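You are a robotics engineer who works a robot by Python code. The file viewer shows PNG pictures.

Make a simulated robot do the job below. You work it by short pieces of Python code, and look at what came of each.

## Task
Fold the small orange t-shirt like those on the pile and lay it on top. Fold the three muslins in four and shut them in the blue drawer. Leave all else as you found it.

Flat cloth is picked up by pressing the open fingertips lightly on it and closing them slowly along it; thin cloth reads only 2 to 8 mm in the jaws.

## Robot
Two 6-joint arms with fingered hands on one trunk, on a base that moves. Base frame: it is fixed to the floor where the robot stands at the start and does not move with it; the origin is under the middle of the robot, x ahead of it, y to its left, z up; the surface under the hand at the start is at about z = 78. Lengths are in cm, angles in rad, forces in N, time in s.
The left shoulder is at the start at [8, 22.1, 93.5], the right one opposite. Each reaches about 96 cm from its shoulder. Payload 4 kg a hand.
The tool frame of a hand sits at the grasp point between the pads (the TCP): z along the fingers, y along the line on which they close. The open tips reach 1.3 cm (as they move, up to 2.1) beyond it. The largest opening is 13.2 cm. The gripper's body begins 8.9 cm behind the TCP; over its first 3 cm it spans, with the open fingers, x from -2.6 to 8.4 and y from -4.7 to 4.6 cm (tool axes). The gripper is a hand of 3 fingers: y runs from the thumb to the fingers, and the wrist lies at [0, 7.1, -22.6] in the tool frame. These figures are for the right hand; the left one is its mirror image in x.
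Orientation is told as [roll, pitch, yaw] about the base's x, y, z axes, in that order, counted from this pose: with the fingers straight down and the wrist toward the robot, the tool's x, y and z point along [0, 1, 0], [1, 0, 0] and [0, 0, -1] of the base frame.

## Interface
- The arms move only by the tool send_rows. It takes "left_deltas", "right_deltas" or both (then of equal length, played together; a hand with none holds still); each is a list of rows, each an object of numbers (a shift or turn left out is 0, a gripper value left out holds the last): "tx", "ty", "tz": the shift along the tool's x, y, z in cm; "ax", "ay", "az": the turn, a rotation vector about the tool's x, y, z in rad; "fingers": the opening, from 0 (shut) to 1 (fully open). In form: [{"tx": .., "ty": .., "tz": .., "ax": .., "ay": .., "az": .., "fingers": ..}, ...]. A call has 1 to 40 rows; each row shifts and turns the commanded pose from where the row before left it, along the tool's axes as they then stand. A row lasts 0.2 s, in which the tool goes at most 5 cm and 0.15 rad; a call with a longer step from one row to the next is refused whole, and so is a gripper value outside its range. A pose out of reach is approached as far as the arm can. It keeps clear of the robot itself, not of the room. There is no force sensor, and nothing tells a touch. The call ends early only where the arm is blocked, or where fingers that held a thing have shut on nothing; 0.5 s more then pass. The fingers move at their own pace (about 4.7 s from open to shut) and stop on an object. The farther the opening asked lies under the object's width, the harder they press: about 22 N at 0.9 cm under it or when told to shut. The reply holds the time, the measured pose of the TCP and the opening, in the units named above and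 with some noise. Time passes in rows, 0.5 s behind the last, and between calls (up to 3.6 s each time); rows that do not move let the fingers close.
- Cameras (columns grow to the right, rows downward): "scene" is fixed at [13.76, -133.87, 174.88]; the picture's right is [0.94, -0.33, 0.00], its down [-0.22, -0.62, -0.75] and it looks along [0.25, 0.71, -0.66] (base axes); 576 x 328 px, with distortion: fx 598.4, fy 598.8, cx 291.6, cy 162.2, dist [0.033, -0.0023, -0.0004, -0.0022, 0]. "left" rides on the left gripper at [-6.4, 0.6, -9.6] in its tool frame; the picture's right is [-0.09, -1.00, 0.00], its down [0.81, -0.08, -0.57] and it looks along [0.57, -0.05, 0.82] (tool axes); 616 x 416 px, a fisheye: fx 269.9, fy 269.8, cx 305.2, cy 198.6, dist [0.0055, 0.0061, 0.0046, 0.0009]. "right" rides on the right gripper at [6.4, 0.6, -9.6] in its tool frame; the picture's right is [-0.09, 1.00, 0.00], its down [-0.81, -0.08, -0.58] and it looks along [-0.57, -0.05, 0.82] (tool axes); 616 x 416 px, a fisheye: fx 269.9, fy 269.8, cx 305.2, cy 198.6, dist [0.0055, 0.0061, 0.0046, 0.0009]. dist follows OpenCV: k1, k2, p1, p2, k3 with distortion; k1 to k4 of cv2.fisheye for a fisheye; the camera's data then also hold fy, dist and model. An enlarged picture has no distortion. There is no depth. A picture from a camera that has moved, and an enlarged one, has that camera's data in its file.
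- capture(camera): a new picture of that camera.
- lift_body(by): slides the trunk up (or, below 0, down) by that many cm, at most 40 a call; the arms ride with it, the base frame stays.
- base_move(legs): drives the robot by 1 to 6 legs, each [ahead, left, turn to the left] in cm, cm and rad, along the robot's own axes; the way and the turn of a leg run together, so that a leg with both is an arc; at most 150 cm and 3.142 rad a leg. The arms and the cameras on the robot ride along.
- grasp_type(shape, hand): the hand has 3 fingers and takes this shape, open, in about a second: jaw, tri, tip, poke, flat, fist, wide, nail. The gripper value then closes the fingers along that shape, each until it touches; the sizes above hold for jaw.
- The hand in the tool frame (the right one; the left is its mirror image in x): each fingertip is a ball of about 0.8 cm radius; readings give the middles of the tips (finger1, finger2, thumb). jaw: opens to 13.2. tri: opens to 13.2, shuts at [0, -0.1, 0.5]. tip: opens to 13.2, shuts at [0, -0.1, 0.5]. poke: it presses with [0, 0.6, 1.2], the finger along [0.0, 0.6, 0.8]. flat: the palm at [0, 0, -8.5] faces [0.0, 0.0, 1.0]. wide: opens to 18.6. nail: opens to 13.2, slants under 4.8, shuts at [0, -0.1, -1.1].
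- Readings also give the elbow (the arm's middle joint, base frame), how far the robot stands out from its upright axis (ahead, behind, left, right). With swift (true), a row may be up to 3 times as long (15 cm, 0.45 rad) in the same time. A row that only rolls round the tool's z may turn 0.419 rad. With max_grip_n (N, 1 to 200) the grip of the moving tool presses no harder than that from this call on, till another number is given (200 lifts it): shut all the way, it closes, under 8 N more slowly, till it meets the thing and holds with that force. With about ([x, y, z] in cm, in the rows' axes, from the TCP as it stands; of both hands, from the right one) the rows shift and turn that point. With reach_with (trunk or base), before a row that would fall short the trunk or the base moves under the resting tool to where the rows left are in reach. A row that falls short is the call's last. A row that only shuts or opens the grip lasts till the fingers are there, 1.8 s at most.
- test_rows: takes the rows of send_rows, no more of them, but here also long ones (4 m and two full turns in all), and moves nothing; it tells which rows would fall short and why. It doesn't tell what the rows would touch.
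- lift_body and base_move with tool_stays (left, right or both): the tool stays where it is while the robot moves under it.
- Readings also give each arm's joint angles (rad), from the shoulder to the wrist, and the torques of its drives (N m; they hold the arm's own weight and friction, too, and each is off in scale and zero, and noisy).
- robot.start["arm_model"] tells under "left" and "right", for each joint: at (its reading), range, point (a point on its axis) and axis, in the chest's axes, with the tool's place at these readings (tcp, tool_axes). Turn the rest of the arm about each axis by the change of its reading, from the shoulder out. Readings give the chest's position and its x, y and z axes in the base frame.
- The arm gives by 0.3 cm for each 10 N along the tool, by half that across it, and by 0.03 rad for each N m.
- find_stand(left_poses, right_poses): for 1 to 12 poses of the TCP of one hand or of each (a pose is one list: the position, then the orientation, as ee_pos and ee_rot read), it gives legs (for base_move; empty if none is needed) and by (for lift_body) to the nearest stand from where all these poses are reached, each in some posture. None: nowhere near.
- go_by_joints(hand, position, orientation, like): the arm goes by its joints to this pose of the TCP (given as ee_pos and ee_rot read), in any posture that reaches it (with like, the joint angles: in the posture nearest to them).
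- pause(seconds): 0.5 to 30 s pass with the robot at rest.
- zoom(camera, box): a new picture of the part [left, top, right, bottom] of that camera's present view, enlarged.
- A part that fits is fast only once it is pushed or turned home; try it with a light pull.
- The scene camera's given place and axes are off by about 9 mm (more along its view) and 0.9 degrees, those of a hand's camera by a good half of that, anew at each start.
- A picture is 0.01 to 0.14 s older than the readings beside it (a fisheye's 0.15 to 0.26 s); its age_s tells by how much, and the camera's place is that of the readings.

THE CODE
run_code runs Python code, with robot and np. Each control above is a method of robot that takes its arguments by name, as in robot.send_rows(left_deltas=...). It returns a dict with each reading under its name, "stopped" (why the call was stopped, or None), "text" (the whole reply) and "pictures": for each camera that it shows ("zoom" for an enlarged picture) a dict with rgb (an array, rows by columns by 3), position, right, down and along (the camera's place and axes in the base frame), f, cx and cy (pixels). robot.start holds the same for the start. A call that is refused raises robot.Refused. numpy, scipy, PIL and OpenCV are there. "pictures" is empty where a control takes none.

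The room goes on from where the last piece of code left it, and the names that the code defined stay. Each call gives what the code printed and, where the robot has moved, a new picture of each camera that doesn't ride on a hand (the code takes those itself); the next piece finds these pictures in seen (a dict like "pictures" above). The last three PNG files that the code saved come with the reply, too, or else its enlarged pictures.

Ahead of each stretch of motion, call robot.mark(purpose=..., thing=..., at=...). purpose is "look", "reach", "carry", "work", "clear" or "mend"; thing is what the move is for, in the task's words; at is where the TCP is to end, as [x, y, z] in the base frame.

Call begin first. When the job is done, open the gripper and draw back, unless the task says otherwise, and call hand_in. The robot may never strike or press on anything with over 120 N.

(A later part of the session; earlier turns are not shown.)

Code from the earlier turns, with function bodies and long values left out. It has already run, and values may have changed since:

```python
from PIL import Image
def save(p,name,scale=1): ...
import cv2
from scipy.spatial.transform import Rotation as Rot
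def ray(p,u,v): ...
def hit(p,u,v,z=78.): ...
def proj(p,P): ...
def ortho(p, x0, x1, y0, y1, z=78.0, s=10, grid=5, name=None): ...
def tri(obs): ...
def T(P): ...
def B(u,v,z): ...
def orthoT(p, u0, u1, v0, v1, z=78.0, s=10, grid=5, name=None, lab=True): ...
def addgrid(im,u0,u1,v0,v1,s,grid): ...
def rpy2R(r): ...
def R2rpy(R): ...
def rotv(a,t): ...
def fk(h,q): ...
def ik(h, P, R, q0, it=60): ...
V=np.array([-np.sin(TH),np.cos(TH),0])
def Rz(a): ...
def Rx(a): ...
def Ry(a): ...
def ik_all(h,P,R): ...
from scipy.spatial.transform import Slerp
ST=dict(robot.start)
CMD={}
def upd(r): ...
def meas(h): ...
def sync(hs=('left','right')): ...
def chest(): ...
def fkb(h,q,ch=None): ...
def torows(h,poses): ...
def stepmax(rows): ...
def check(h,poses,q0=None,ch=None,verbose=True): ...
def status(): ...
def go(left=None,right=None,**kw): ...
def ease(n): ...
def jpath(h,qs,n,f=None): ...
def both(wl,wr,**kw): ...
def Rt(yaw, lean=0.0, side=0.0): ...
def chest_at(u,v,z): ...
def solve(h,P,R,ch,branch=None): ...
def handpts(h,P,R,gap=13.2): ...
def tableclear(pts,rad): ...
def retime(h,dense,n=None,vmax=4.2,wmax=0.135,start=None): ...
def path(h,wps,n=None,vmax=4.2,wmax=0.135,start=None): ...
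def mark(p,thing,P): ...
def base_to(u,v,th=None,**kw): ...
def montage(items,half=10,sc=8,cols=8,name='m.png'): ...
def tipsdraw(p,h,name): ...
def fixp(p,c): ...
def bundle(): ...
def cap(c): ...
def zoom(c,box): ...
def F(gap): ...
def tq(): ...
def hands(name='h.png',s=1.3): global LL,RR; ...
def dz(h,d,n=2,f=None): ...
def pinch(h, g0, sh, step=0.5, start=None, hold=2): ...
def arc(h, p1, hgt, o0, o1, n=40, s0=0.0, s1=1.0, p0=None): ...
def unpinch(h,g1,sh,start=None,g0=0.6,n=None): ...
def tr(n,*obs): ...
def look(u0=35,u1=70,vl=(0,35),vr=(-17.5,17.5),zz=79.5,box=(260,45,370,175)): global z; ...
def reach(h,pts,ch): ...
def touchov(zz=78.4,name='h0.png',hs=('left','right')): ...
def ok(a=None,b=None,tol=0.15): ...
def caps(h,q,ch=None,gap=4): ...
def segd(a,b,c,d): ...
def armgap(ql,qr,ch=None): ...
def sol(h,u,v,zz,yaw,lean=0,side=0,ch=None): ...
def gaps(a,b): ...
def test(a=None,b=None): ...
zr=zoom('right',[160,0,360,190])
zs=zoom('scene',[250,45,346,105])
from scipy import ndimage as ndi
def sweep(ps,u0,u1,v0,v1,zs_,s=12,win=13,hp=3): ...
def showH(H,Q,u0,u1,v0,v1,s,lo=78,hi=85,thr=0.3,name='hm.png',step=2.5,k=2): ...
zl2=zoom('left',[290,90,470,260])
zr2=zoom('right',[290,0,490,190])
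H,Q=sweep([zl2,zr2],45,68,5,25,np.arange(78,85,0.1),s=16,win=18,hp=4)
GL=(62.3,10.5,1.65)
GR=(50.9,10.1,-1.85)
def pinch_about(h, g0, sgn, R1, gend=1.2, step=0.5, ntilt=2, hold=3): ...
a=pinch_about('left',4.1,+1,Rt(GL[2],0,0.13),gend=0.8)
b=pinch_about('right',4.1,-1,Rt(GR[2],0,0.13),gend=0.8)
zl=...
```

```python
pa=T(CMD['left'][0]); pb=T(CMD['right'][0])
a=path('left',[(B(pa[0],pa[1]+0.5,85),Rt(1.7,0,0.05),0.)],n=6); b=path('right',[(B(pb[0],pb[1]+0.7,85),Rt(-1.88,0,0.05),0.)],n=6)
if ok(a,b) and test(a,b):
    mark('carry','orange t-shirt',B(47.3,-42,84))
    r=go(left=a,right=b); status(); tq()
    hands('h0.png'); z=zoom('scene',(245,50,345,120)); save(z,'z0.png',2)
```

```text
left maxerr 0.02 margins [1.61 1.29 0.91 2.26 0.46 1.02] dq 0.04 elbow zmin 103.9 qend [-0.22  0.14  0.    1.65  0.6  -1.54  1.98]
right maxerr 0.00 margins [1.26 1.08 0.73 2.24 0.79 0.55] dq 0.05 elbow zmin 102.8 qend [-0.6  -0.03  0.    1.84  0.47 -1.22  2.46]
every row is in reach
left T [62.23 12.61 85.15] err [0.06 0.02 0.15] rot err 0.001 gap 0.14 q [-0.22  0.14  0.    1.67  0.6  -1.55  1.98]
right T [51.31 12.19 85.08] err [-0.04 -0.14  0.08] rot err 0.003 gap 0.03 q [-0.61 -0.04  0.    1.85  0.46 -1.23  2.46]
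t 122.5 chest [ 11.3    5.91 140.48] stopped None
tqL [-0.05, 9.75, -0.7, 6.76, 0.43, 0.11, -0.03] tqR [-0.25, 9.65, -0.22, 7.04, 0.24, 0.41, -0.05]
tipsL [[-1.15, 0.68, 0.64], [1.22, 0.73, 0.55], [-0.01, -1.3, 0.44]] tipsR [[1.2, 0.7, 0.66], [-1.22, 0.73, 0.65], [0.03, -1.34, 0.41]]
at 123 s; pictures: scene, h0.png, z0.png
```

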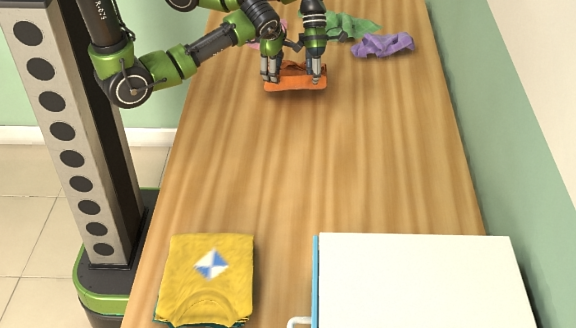

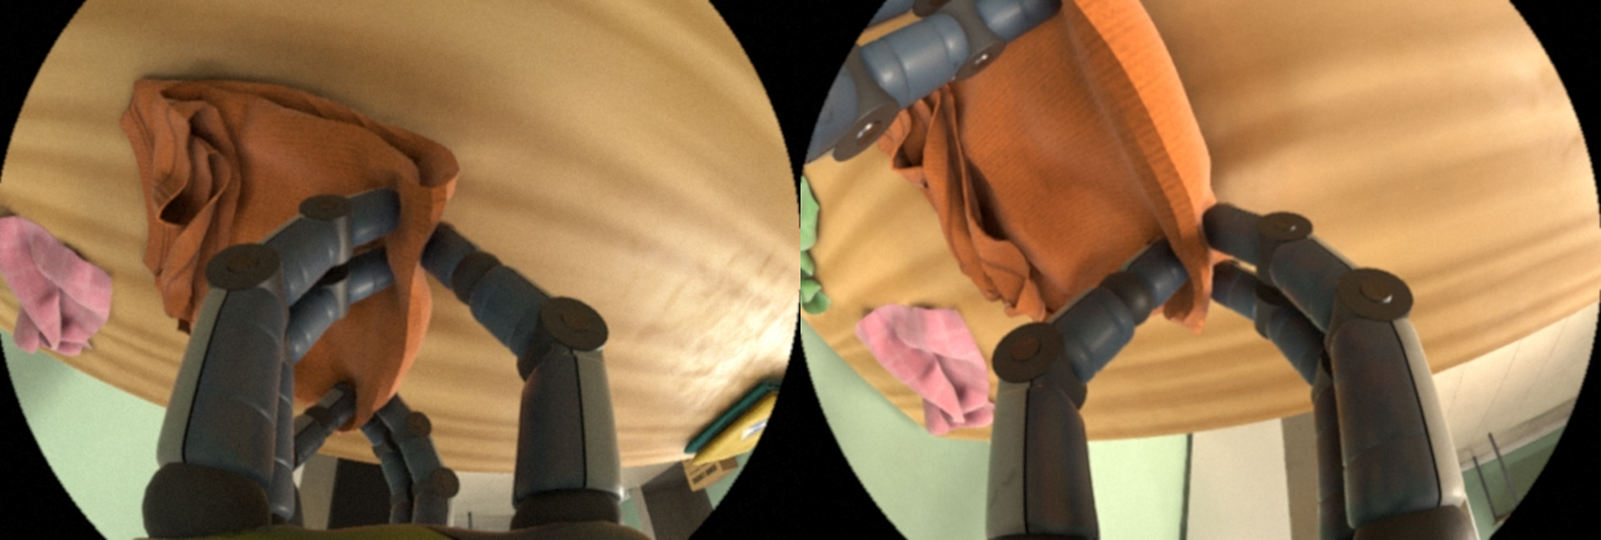

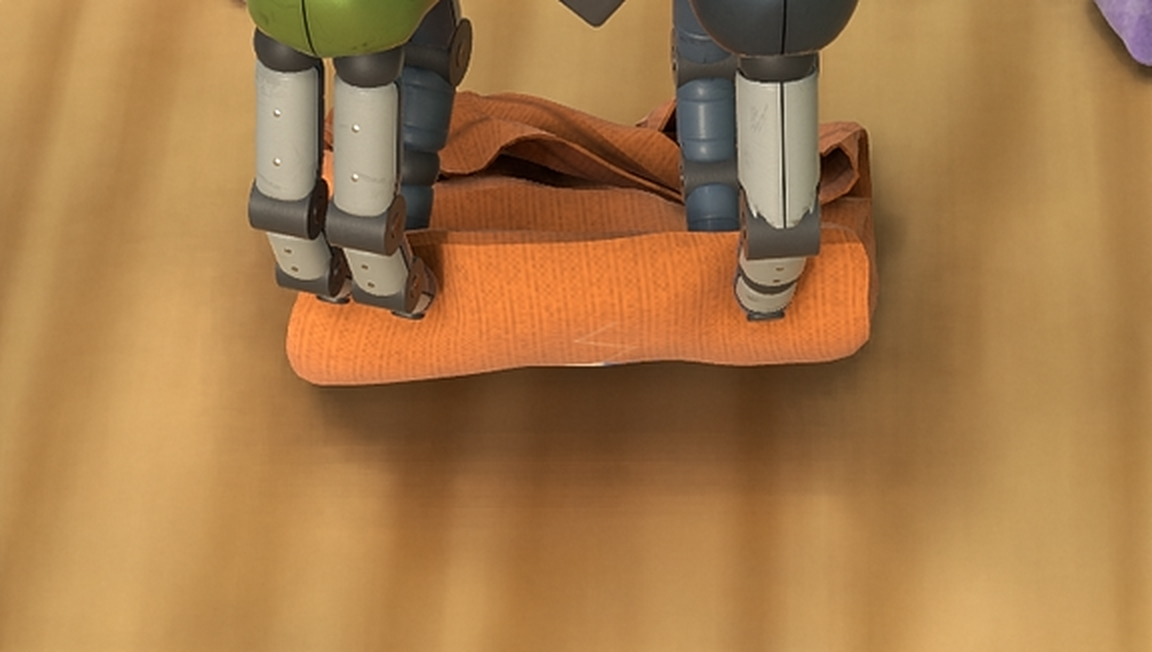

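```python
a=path('left',[(B(pa[0],16,92.5),Rt(1.75))],n=8); b=path('right',[(B(pb[0],15.8,92.5),Rt(-1.92))],n=8)
if ok(a,b) and test(a,b):
    r=go(left=a,right=b)
    if not r['stopped']:
        r=upd(robot.lift_body(by=15)); sync()
    status(); tq()
    hands('h0.png'); z=zoom('scene',(225,0,365,110)); save(z,'z0.png',2)
```

```text
left maxerr 0.02 margins [1.65 1.29 0.71 2.19 0.28 0.93] dq 0.03 elbow zmin 103.9 qend [-0.12  0.15  0.    1.85  0.67 -1.72  2.07]
right maxerr 0.02 margins [1.16 1.12 0.62 2.4  0.6  0.33] dq 0.04 elbow zmin 102.9 qend [-0.71  0.08  0.    1.94  0.33 -1.41  2.67]
every row is in reach
left T [ 62.17  15.96 107.56] err [0. 0. 0.] rot err 0.000 gap 0.15 q [-0.12  0.15  0.    1.86  0.67 -1.73  2.08]
right T [ 51.31  15.68 107.49] err [0. 0. 0.] rot err 0.000 gap 0.03 q [-0.71  0.08  0.    1.95  0.33 -1.4   2.67]
t 129.2 chest [ 11.29   5.93 155.5 ] stopped None
tqL [-0.73, 10.9, -0.76, 7.08, 0.36, 0.4, -0.15] tqR [0.8, 11.49, -0.19, 6.96, 0.25, 0.46, -0.11]
tipsL [[-1.15, 0.68, 0.64], [1.22, 0.73, 0.55], [-0.01, -1.3, 0.44]] tipsR [[1.2, 0.7, 0.66], [-1.22, 0.73, 0.65], [0.03, -1.34, 0.41]]
at 130 s; pictures: scene, h0.png, z0.png
```

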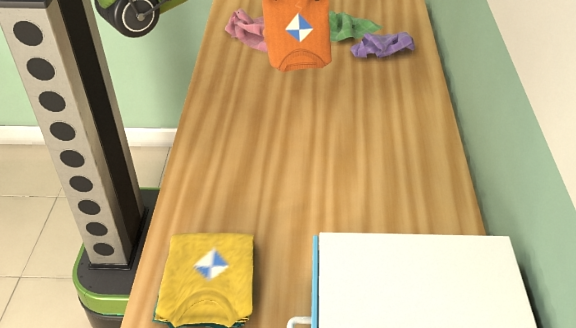

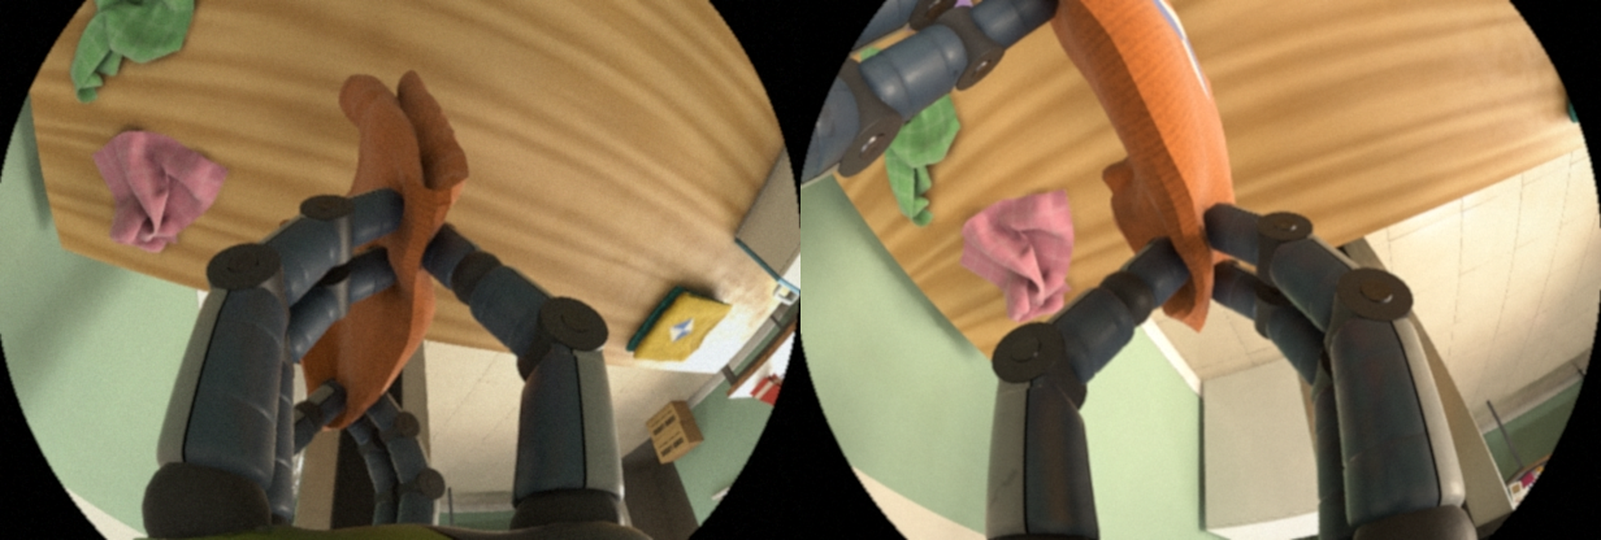

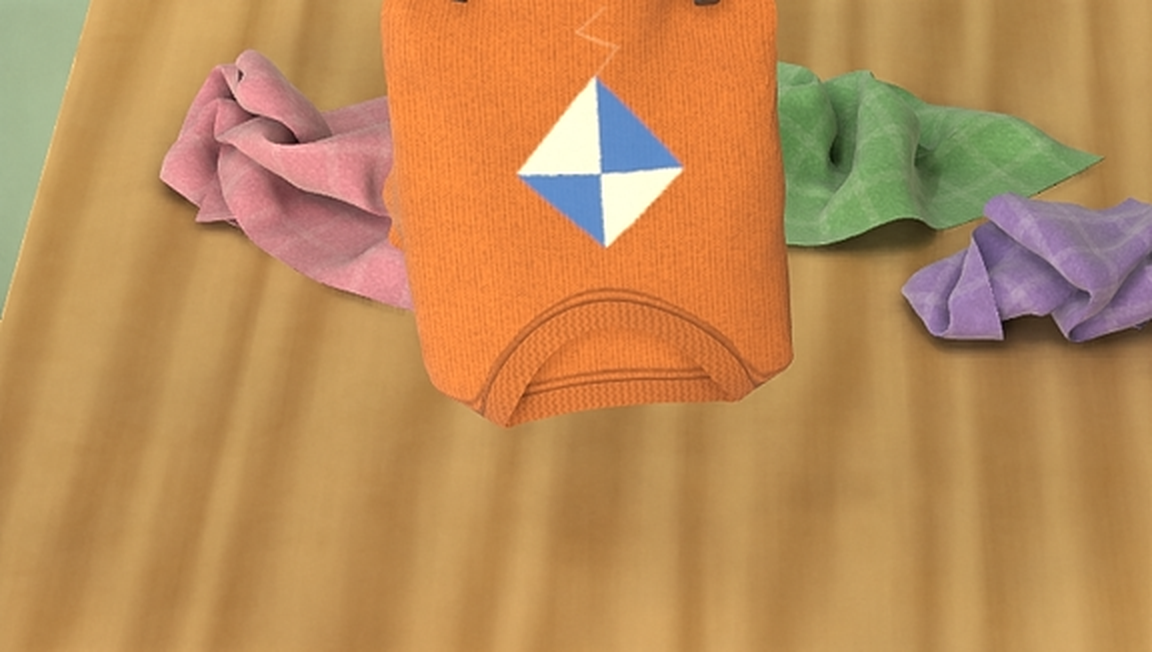

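```python
def hitv(p,u,v,vv):
    d=ray(p,u,v); o=np.array(p['position']); return T(o+d*(vv-o@V)/(d@V))
for n,(x,y) in dict(necknear=(508,427),neckfar=(740,402),shnear=(432,388),shfar=(793,360),prt=(601,173)).items(): print(n,hitv(z,x/2,y/2,15.0))
zl=zoom('left',[225,40,385,200]); zr=zoom('right',[190,60,370,240]); save(np.hstack([zl['rgb'],zr['rgb']]),'z1.png',1.25)
```

```text
necknear [53.77 15.   84.96]
neckfar [64.3  15.   86.36]
shnear [50.38 15.   87.03]
shfar [66.62 15.   88.6 ]
prt [58.08 15.   97.98]
at 131 s; pictures: z1.png
```

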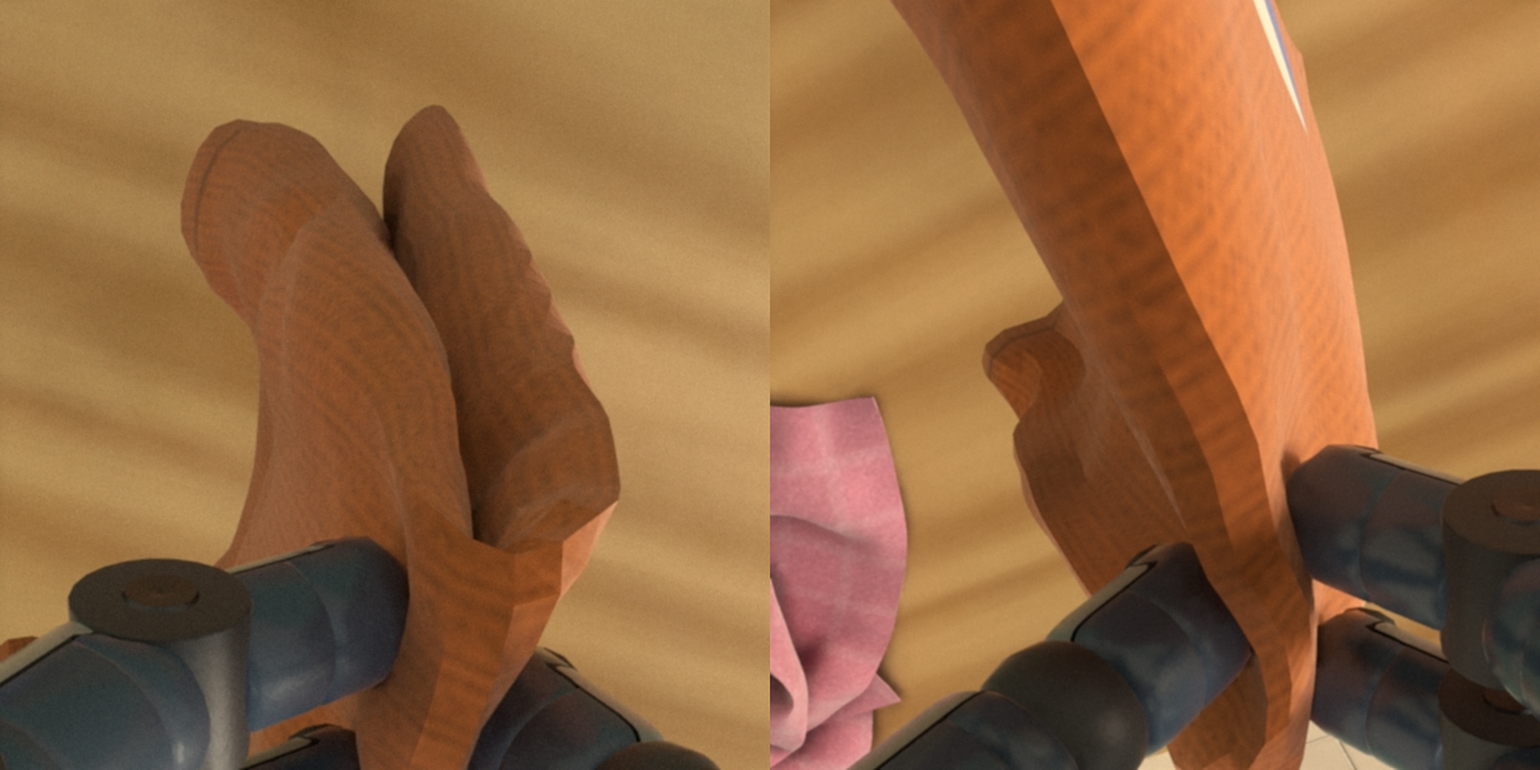

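```python
ch=chest_at(5,-45,155.5)
for v,zz,sd in [(-65,105,0),(-58,101,-0.1),(-50,94.5,-0.3),(-44,88,-0.5),(-40.8,84.8,-0.65),(-37,90,-0.5)]:
    ql,el,ml=sol('left',46.8,v,zz,1.75,0,sd,ch); qr,er,mr=sol('right',36.0,v+0.5,zz+0.5,-1.92,0,sd,ch)
    print(v,'err',el,er,'marg',ml,mr,'gap',armgap(ql,qr,ch),np.round(ql,2),np.round(qr,2))
print('now',armgap(ST['left_joint angles'],ST['right_joint angles']))
```

```text
-65 err 0.01 0.01 marg 0.42 0.21 gap (-1.0, 3, 4) [-0.82  0.29  0.    1.59  0.37 -1.29  2.58] [ 0.2  -0.43  0.    2.35  0.7  -1.74  1.91]
-58 err 0.0 0.0 marg 0.61 0.31 gap (-1.0, 3, 4) [-0.67  0.1   0.    1.7   0.54 -1.21  2.39] [-0.24 -0.44  0.    2.26  0.48 -1.44  2.18]
-50 err 0.0 0.0 marg 0.88 0.42 gap (-0.9, 3, 4) [-0.4  -0.07  0.    1.63  0.92 -1.13  1.95] [-0.71 -0.29  0.    1.97  0.13 -1.27  2.58]
-44 err 0.0 0.01 marg 0.77 0.18 gap (-0.9, 3, 4) [-0.13 -0.07  0.    1.35  1.26 -1.24  1.47] [-0.94 -0.06  0.    1.56 -0.08 -1.23  2.82]
-40.8 err 0.0 0.0 marg 0.61 0.06 gap (-1.5, 1, 2) [ 0.04  0.02  0.    1.06  1.4  -1.39  1.21] [-1.04  0.12  0.    1.22 -0.19 -1.22  2.94]
-37 err 0.0 0.0 marg 0.55 0.08 gap (-0.9, 3, 4) [ 0.09 -0.09  0.    1.43  1.21 -1.45  1.47] [-1.04  0.09  0.    1.44 -0.11 -1.28  2.92]
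now (-0.5, 3, 4)
at 131 s; pictures: none, as the robot has not moved
```

```python
base_to(1,-43); status()
hands('h0.png'); z=zoom('scene',(130,110,330,328)); save(z,'z0.png',2)
```

```text
base [  0.72 -43.17   0.  ] hd 0.003 None
left T [ 52.22 -32.84 107.63] err [0. 0. 0.] rot err 0.000 gap 0.15 q [-0.12  0.15  0.    1.87  0.67 -1.73  2.08]
right T [ 41.33 -33.16 107.58] err [0. 0. 0.] rot err 0.000 gap 0.03 q [-0.71  0.08  0.    1.96  0.33 -1.41  2.67]
t 134.1 chest [  1.33 -42.99 155.49] stopped None
at 135 s; pictures: scene, h0.png, z0.png
```

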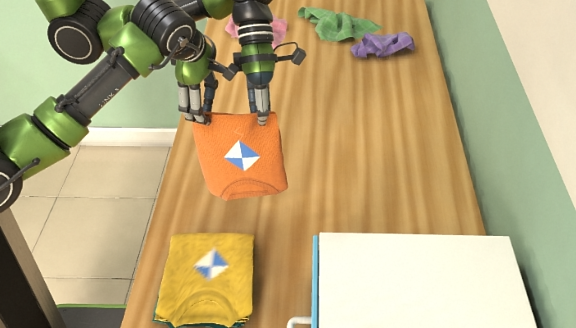

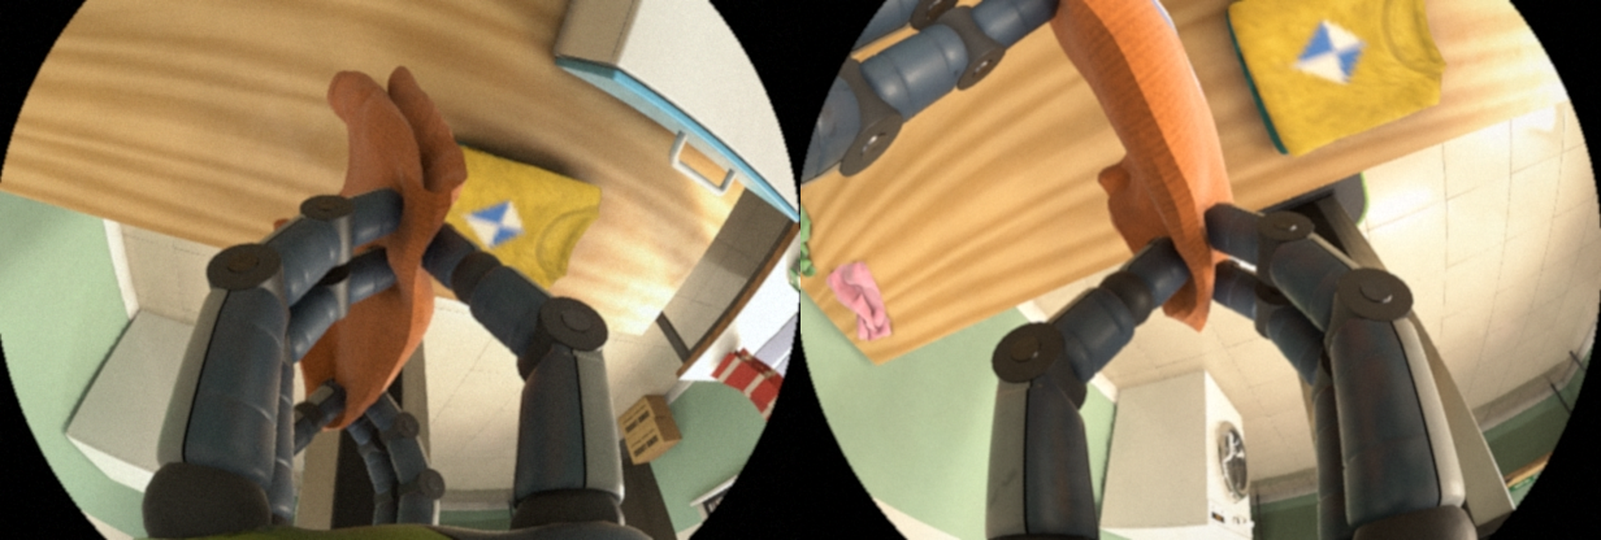

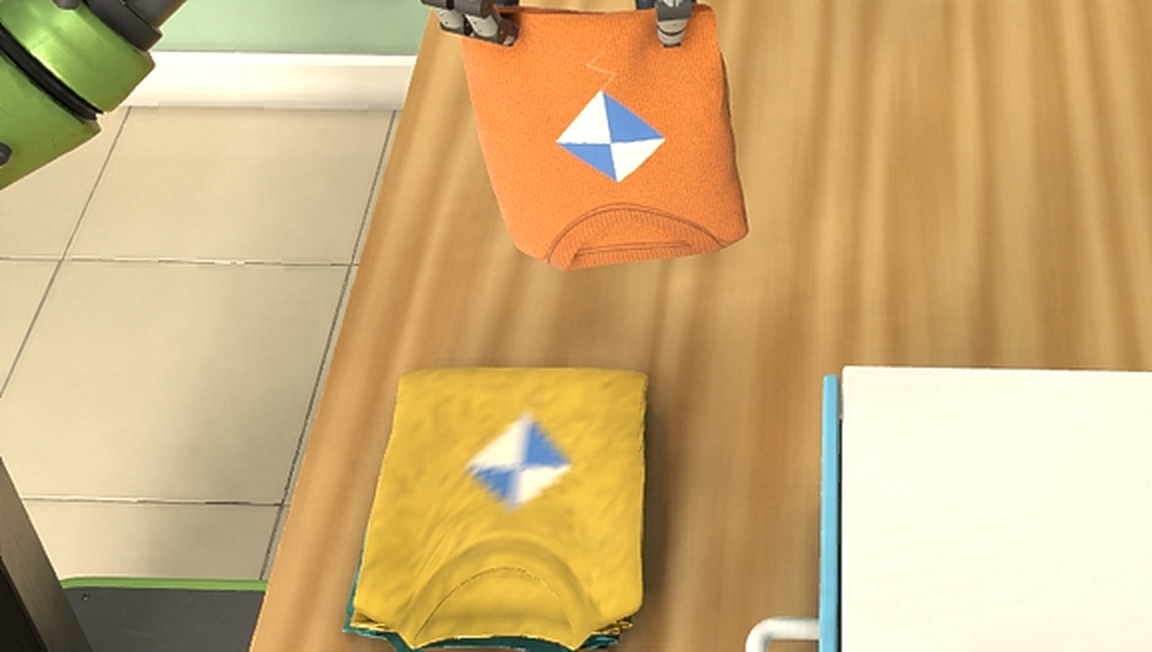

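```python
for n,(x,y) in dict(necknear=(564,270),neckfar=(716,251),shnear=(514,248),shfar=(748,234),prt=(611,143),topnear=(462,30),topfar=(716,12)).items(): print(n,hitv(z,x/2,y/2,-33.9))
tr('print',(LL,495/1.3,224/1.3),(RR,(1331-801)/1.3,52/1.3),(z,519/2,465/2))
a=orthoT(LL,25,75,-95,-30,z=82,s=12,grid=5); b=orthoT(RR,25,75,-95,-30,z=82,s=12,grid=5)
Image.fromarray(np.hstack([a,b])).save('o1.png')
zl=zoom('left',[410,0,616,200]); save(zl,'z1.png',1.5); ZD1=zl
```

```text
necknear [ 43.68 -33.9   85.48]
neckfar [ 54.43 -33.9   87.54]
shnear [ 40.38 -33.9   87.61]
shfar [ 56.68 -33.9   89.23]
prt [ 47.83 -33.9   97.49]
topnear [ 39.17 -33.9  106.83]
topfar [ 55.07 -33.9  108.38]
print [ 41.95 -47.96  81.53] [0.05 0.08 0.04]
at 138 s; pictures: o1.png, z1.png
```

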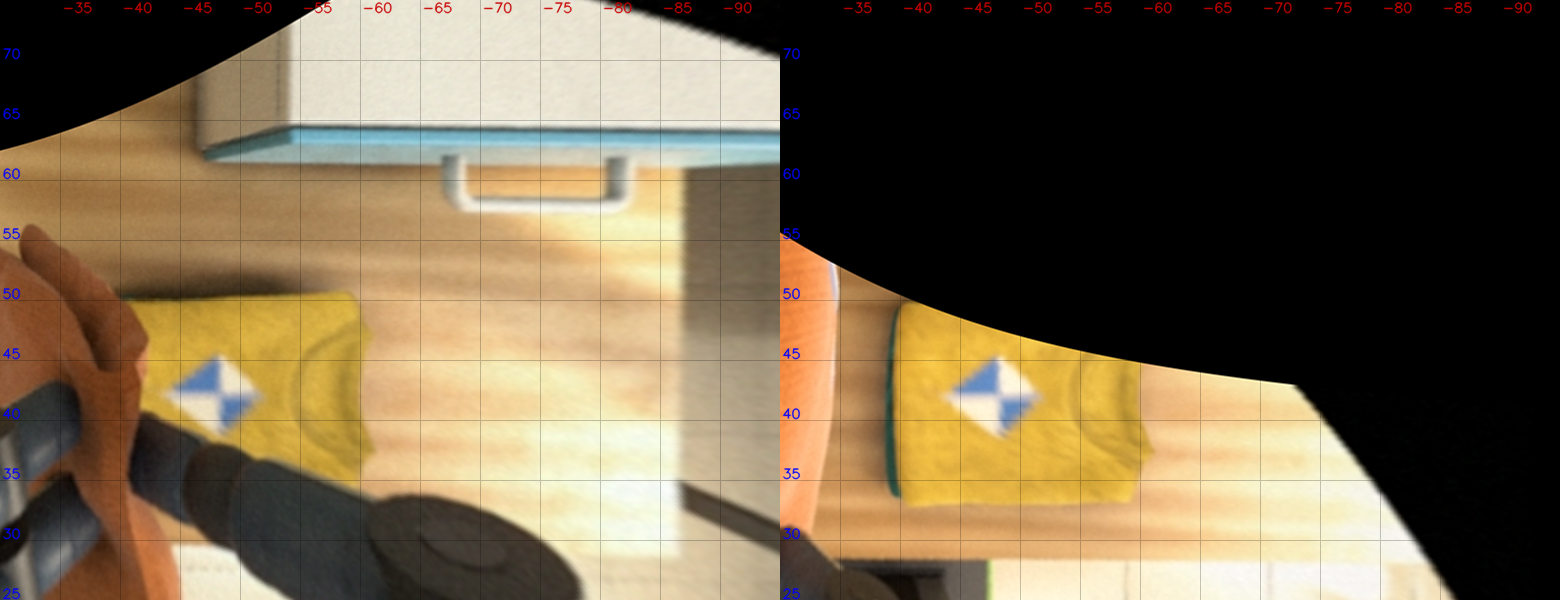

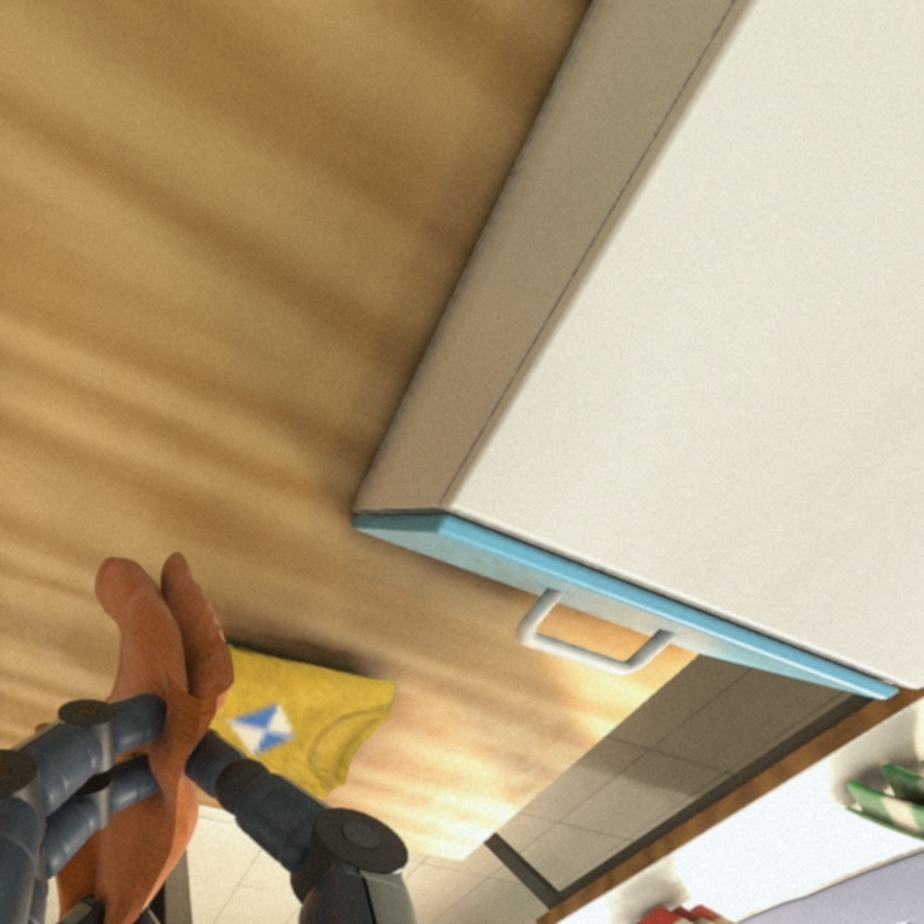

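```python
UL,UR=46.7,35.85
def lay(pts,h):
    u=UL if h=='left' else UR; yw=1.75 if h=='left' else -1.92
    return [(B(u,v+(0 if h=='left' else 0.8*w),zz+(0 if h=='left' else 0.9*(1-w))),Rt(yw,0,sd)) for v,zz,sd,w in pts]
p1=[(-48,107.5,0,0),(-61,106.5,0,0),(-65,104.5,0,0)]
p2=[(-63.5,102.6,0,0),(-58,99.8,-0.1,0.2),(-50,93.5,-0.28,0.5),(-44.3,87.8,-0.45,0.8),(-41.1,84.6,-0.55,1)]
a=path('left',lay(p1,'left'),n=15); b=path('right',lay(p1,'right'),n=15)
a+=[a[-1]]*2; b+=[b[-1]]*2
a+=path('left',lay(p2,'left'),n=20,start=a[-1][:2]); b+=path('right',lay(p2,'right'),n=20,start=b[-1][:2])
print(gaps(a,b),[round(float(np.linalg.norm(x[0]-y[0])),1) for x,y in zip(a,b)])
if ok(a,b) and test(a,b):
    mark('carry','orange t-shirt',a[-1][0])
    r=go(left=a,right=b); status()
    hands('h0.png'); z=zoom('scene',(130,200,300,328)); save(z,'z0.png',2)
```

```text
(-1.0, 3, 4) [10.9, 10.9, 10.9, 10.9, 10.9, 10.9, 10.9, 10.9, 10.9, 10.9, 10.9, 10.9, 10.9, 10.9, 10.9, 10.9, 10.9, 10.9, 10.9, 10.9, 10.9, 10.9, 10.9, 10.9, 10.9, 10.9, 10.9, 10.9, 10.9, 10.9, 10.9, 10.9, 10.9, 10.9, 10.9, 10.9, 10.9]
left maxerr 0.02 margins [1.07 1.18 0.65 1.52 0.28 0.47] dq 0.09 elbow zmin 118.1 qend [-0.06  0.09  0.    1.03  1.34 -1.27  1.29]
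right maxerr 0.01 margins [0.96 0.79 0.22 2.14 0.2  0.21] dq 0.11 elbow zmin 117.9 qend [-0.91  0.08  0.    1.27 -0.11 -1.12  2.8 ]
every row is in reach
left T [ 46.66 -41.17  84.55] err [-0.04 -0.07 -0.05] rot err 0.009 gap 0.2 q [-0.06  0.09  0.    1.04  1.33 -1.27  1.29]
right T [ 35.81 -40.41  84.57] err [-0.04 -0.11 -0.03] rot err 0.003 gap 0.05 q [-0.91  0.08  0.    1.27 -0.11 -1.13  2.8 ]
t 146.8 chest [  1.22 -43.29 155.49] stopped None
at 147 s; pictures: scene, h0.png, z0.png
```

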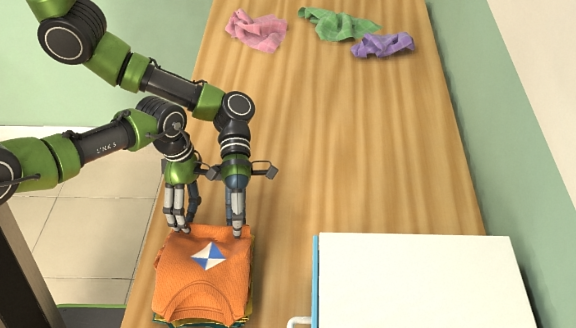

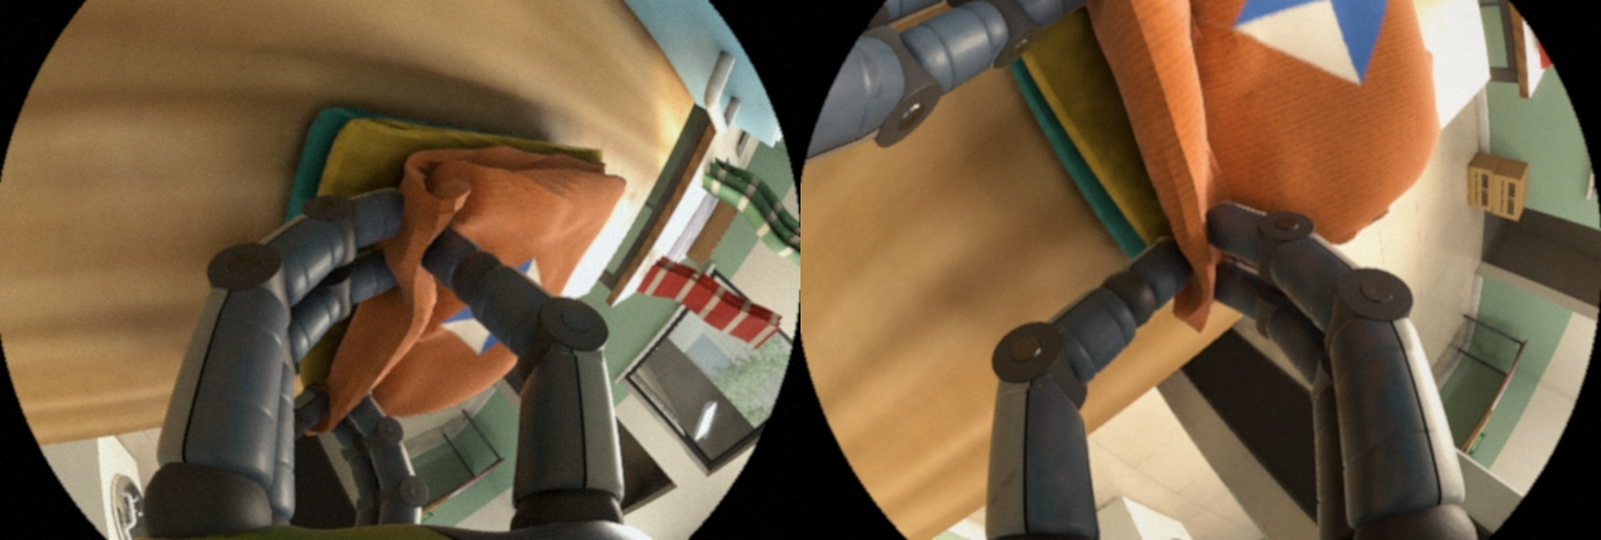

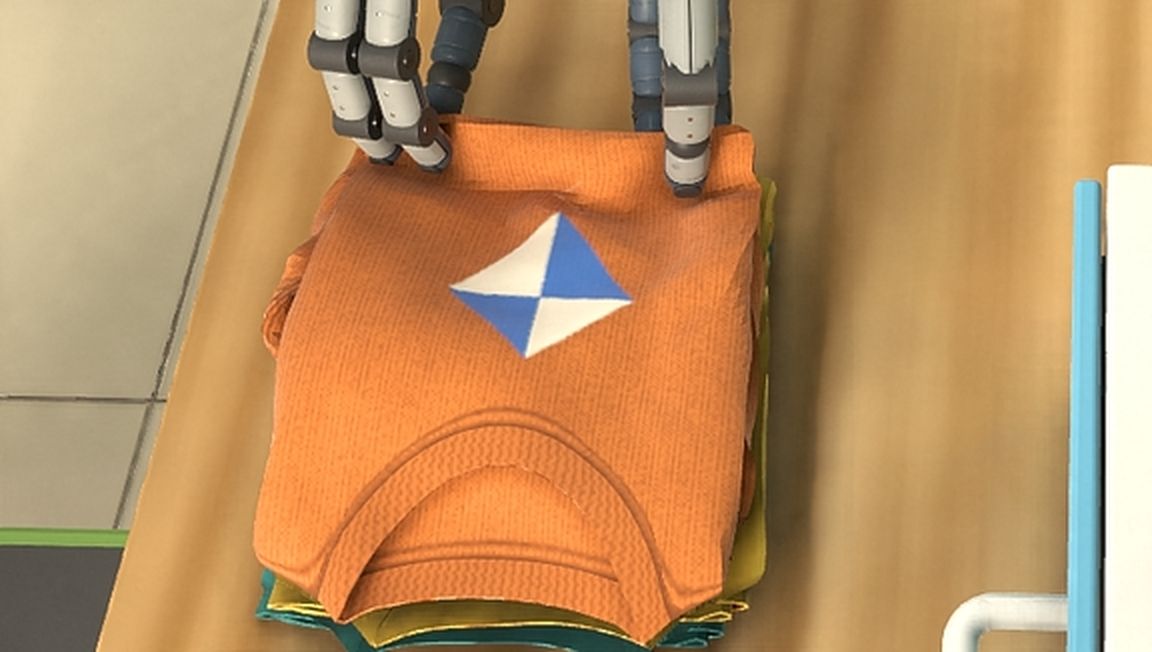

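```python
tr('print c',(z,540/2,296/2),(RR,(1333-801)/1.3,0/1.3))
tr('print near tip',(z,450/2,288/2),(RR,(1361-801)/1.3,83/1.3),(LL,481/1.3,353/1.3))
tr('print top tip',(z,560/2,212/2),(LL,440/1.3,323/1.3))
tr('sh far',(z,722/2,590/2),(LL,624/1.3,180/1.3))
zl=zoom('left',[290,80,490,220]); save(zl,'z1.png',1.5)
zs=zoom('scene',[140,230,236,328]); save(zs,'z2.png',2)
```

```text
print c [ 41.83 -49.21  85.35] [0.04 0.04]
print near tip [ 38.5  -49.05  85.46] [0.06 0.04 0.09]
print top tip [ 42.05 -44.7   84.79] [0.08 0.08]
sh far [ 49.59 -60.68  83.57] [0.04 0.04]
at 147 s; pictures: z1.png, z2.png
```

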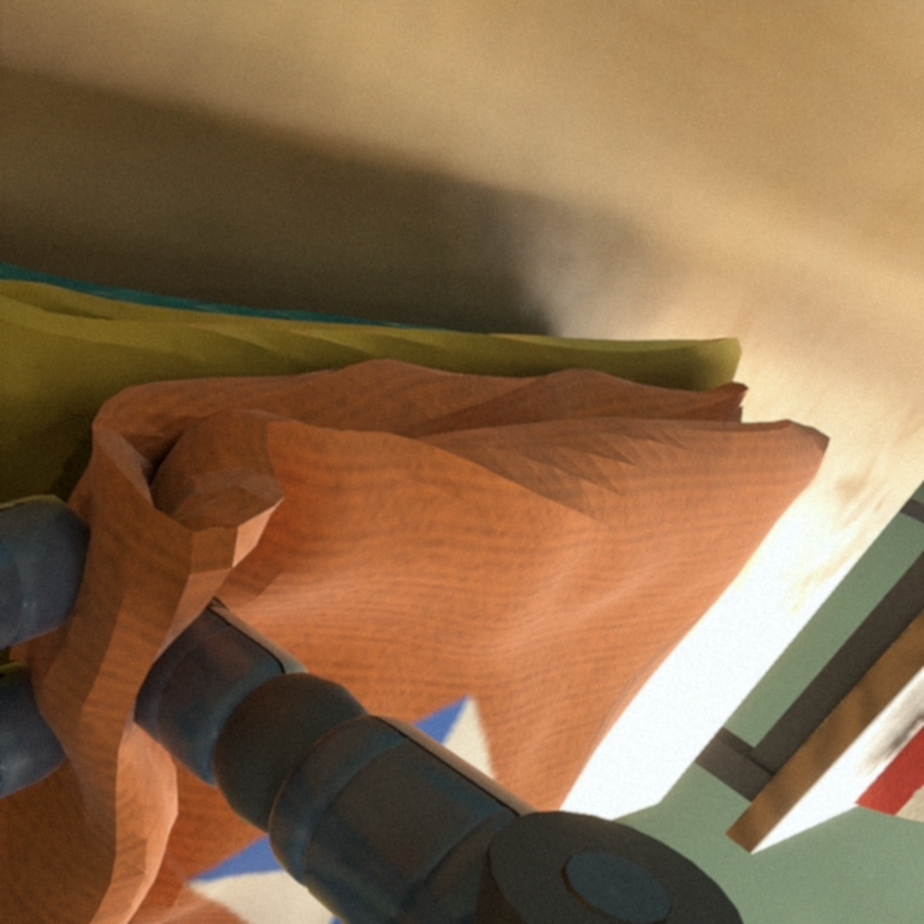

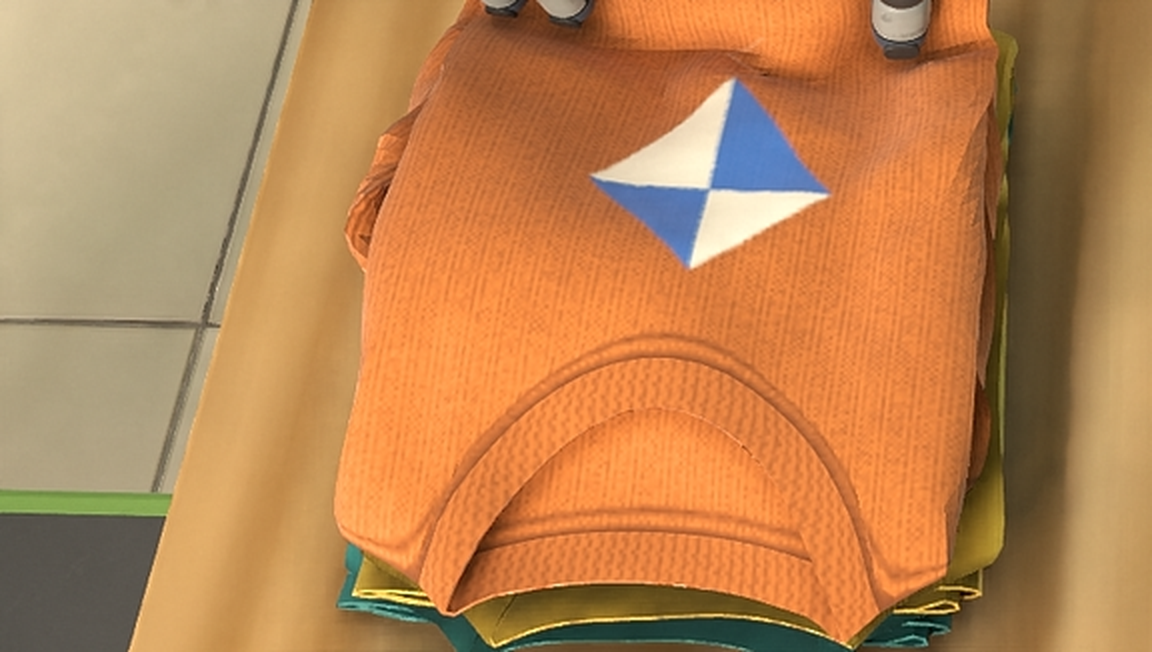

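```python
RL_=Rt(1.75,0,-0.62); RR_=Rt(-1.9,0,-0.6)
a=path('left',[(B(47.1,-40.3,84.3),RL_)],n=3); b=path('right',[(B(36.2,-39.8,84.3),RR_)],n=3)
a+=unpinch('left',3.2,-0.8,start=a[-1][:2],g0=0.4,n=6); b+=unpinch('right',3.2,0.8,start=b[-1][:2],g0=0.4,n=6)
pa=T(a[-1][0]); pb=T(b[-1][0]); print(pa,pb)
a+=path('left',[(B(pa[0],pa[1]+2.5,pa[2]+0.6),RL_),(B(pa[0]+0.5,pa[1]+4.5,pa[2]+4),Rt(1.75,0,-0.45)),(B(51,-35,96),Rt(1.75,0,-0.15),F(5))],n=12,start=a[-1][:2])
b+=path('right',[(B(pb[0],pb[1]+2.3,pb[2]+0.6),RR_),(B(pb[0],pb[1]+3.6,pb[2]+4),Rt(-1.85,0,-0.4)),(B(36.5,-40,96),Rt(-1.8,0,-0.1),F(5))],n=12,start=b[-1][:2])
print(gaps(a,b))
if ok(a,b) and test(a,b):
    mark('clear','orange t-shirt',a[-1][0])
    r=go(left=a,right=b); status()
    hands('h0.png'); z=zoom('scene',(130,200,300,328)); save(z,'z0.png',2)
    a=orthoT(LL,27,57,-67,-32,z=84,s=22,grid=2.5); b=orthoT(z,27,57,-67,-32,z=84,s=22,grid=2.5)
    Image.fromarray(np.hstack([a,b])).save('o1.png')
```

```text
[ 46.9  -39.4   83.66] [ 36.56 -38.93  83.7 ]
(-1.4, 3, 4)
left maxerr 0.00 margins [1.78 1.18 0.84 1.46 0.56 1.18] dq 0.12 elbow zmin 118.1 qend [-0.09  0.07  0.    1.58  0.82 -1.44  1.83]
right maxerr 0.02 margins [0.91 1.02 0.72 2.5  0.77 0.16] dq 0.10 elbow zmin 117.8 qend [-0.68 -0.13  0.    1.85  0.36 -1.24  2.43]
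every row is in reach
left T [ 50.97 -35.12  95.96] err [-0.03 -0.12 -0.04] rot err 0.001 gap 5.0 q [-0.09  0.07  0.    1.58  0.82 -1.44  1.83]
right T [ 36.4  -40.07  95.93] err [-0.1  -0.07 -0.07] rot err 0.002 gap 5.05 q [-0.68 -0.14  0.    1.86  0.36 -1.23  2.44]
t 151.9 chest [  1.22 -43.34 155.49] stopped None
at 152 s; pictures: scene, h0.png, z0.png, o1.png
```

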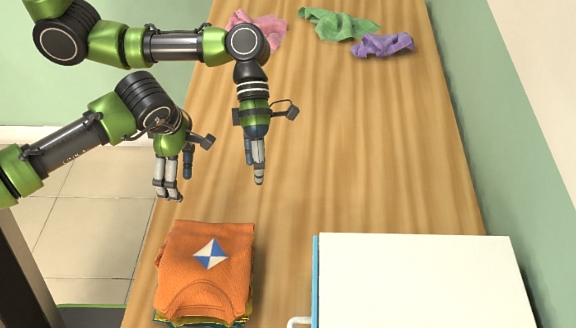

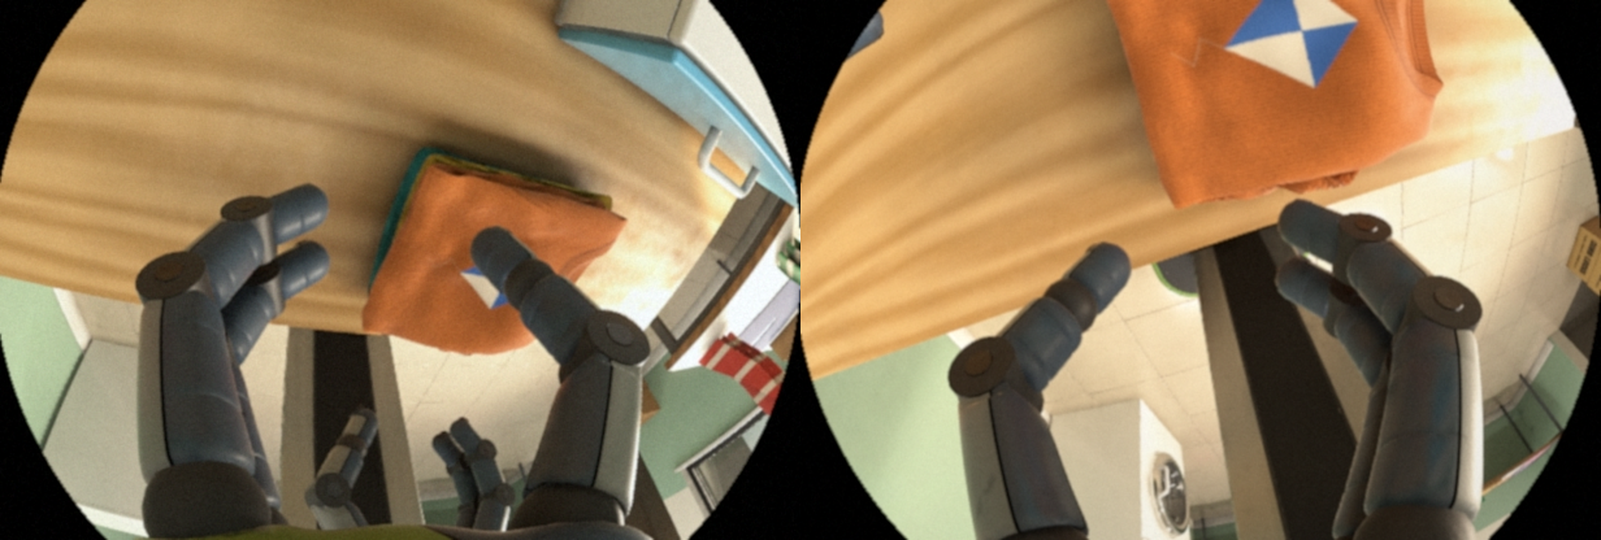

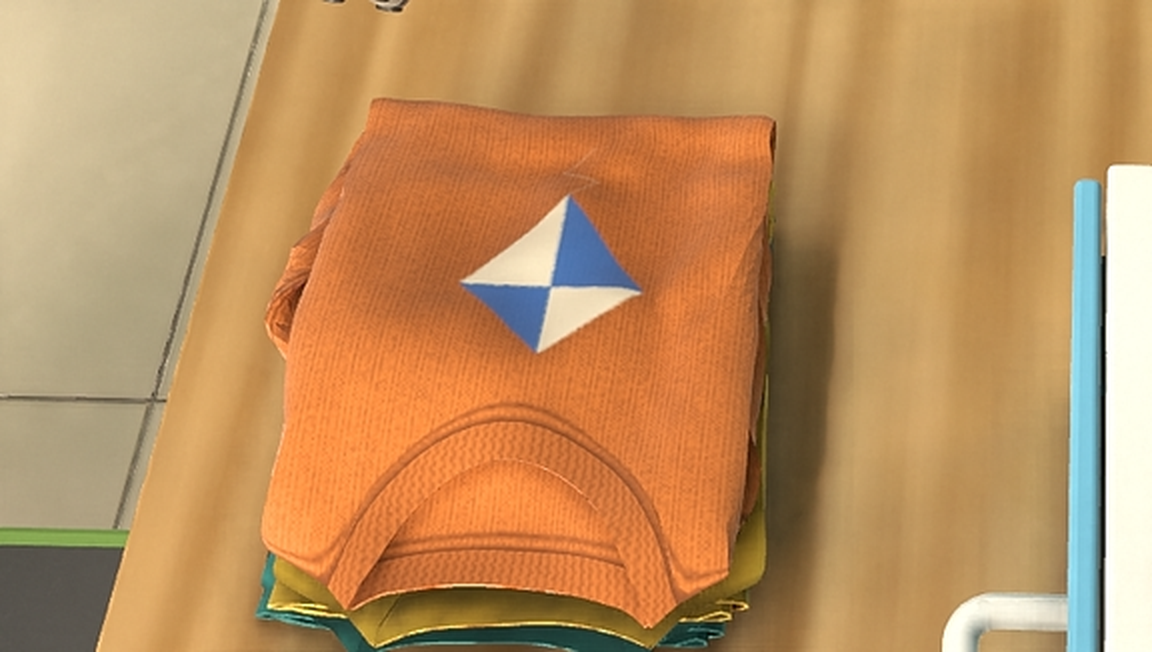

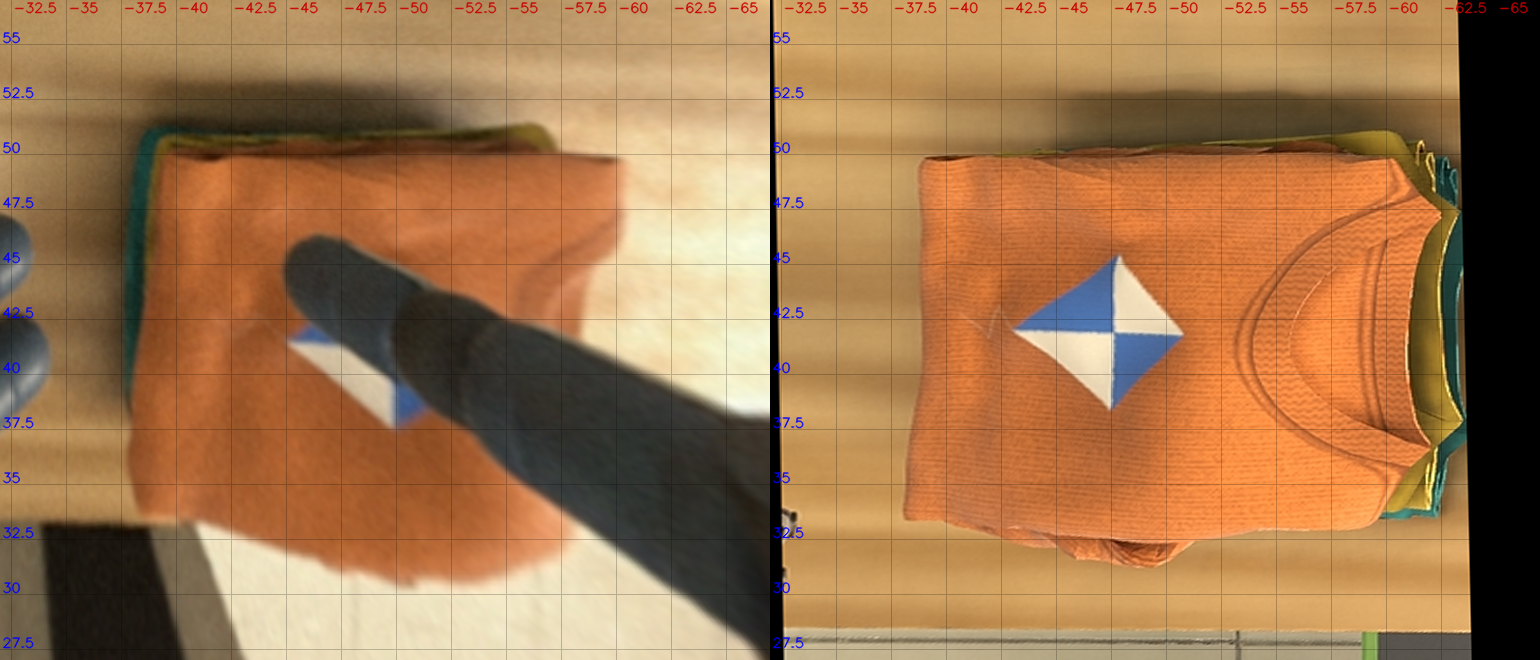

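```python
zr=zoom('right',[330,70,470,190]); save(zr,'z1.png',1.5)
zs=zoom('scene',[130,235,200,290]); save(zs,'z2.png',2)
tr('bulge',(RR,(1357-801)/1.3,173/1.3),(z,284/2,353/2))
tr('sh near',(RR,(1430-801)/1.3,120/1.3),(z,264/2,545/2))
tr('neck near',(RR,(1443-801)/1.3,83/1.3),(z,352/2,608/2))
tr('print tip',(RR,(1314-801)/1.3,88/1.3),(z,461/2,283/2))
tr('fold near',(RR,(1175-801)/1.3,207/1.3),(z,373/2,99/2),(LL,364/1.3,330/1.3))
```

```text
bulge [ 32.16 -51.27  84.53] [0.32 0.32]
sh near [ 33.42 -59.14  83.38] [0.33 0.33]
neck near [ 36.43 -61.19  82.82] [0.11 0.11]
print tip [ 38.73 -48.8   85.56] [0.12 0.12]
fold near [ 33.51 -38.41  84.06] [0.13 0.15 0.19]
at 152 s; pictures: z1.png, z2.png
```

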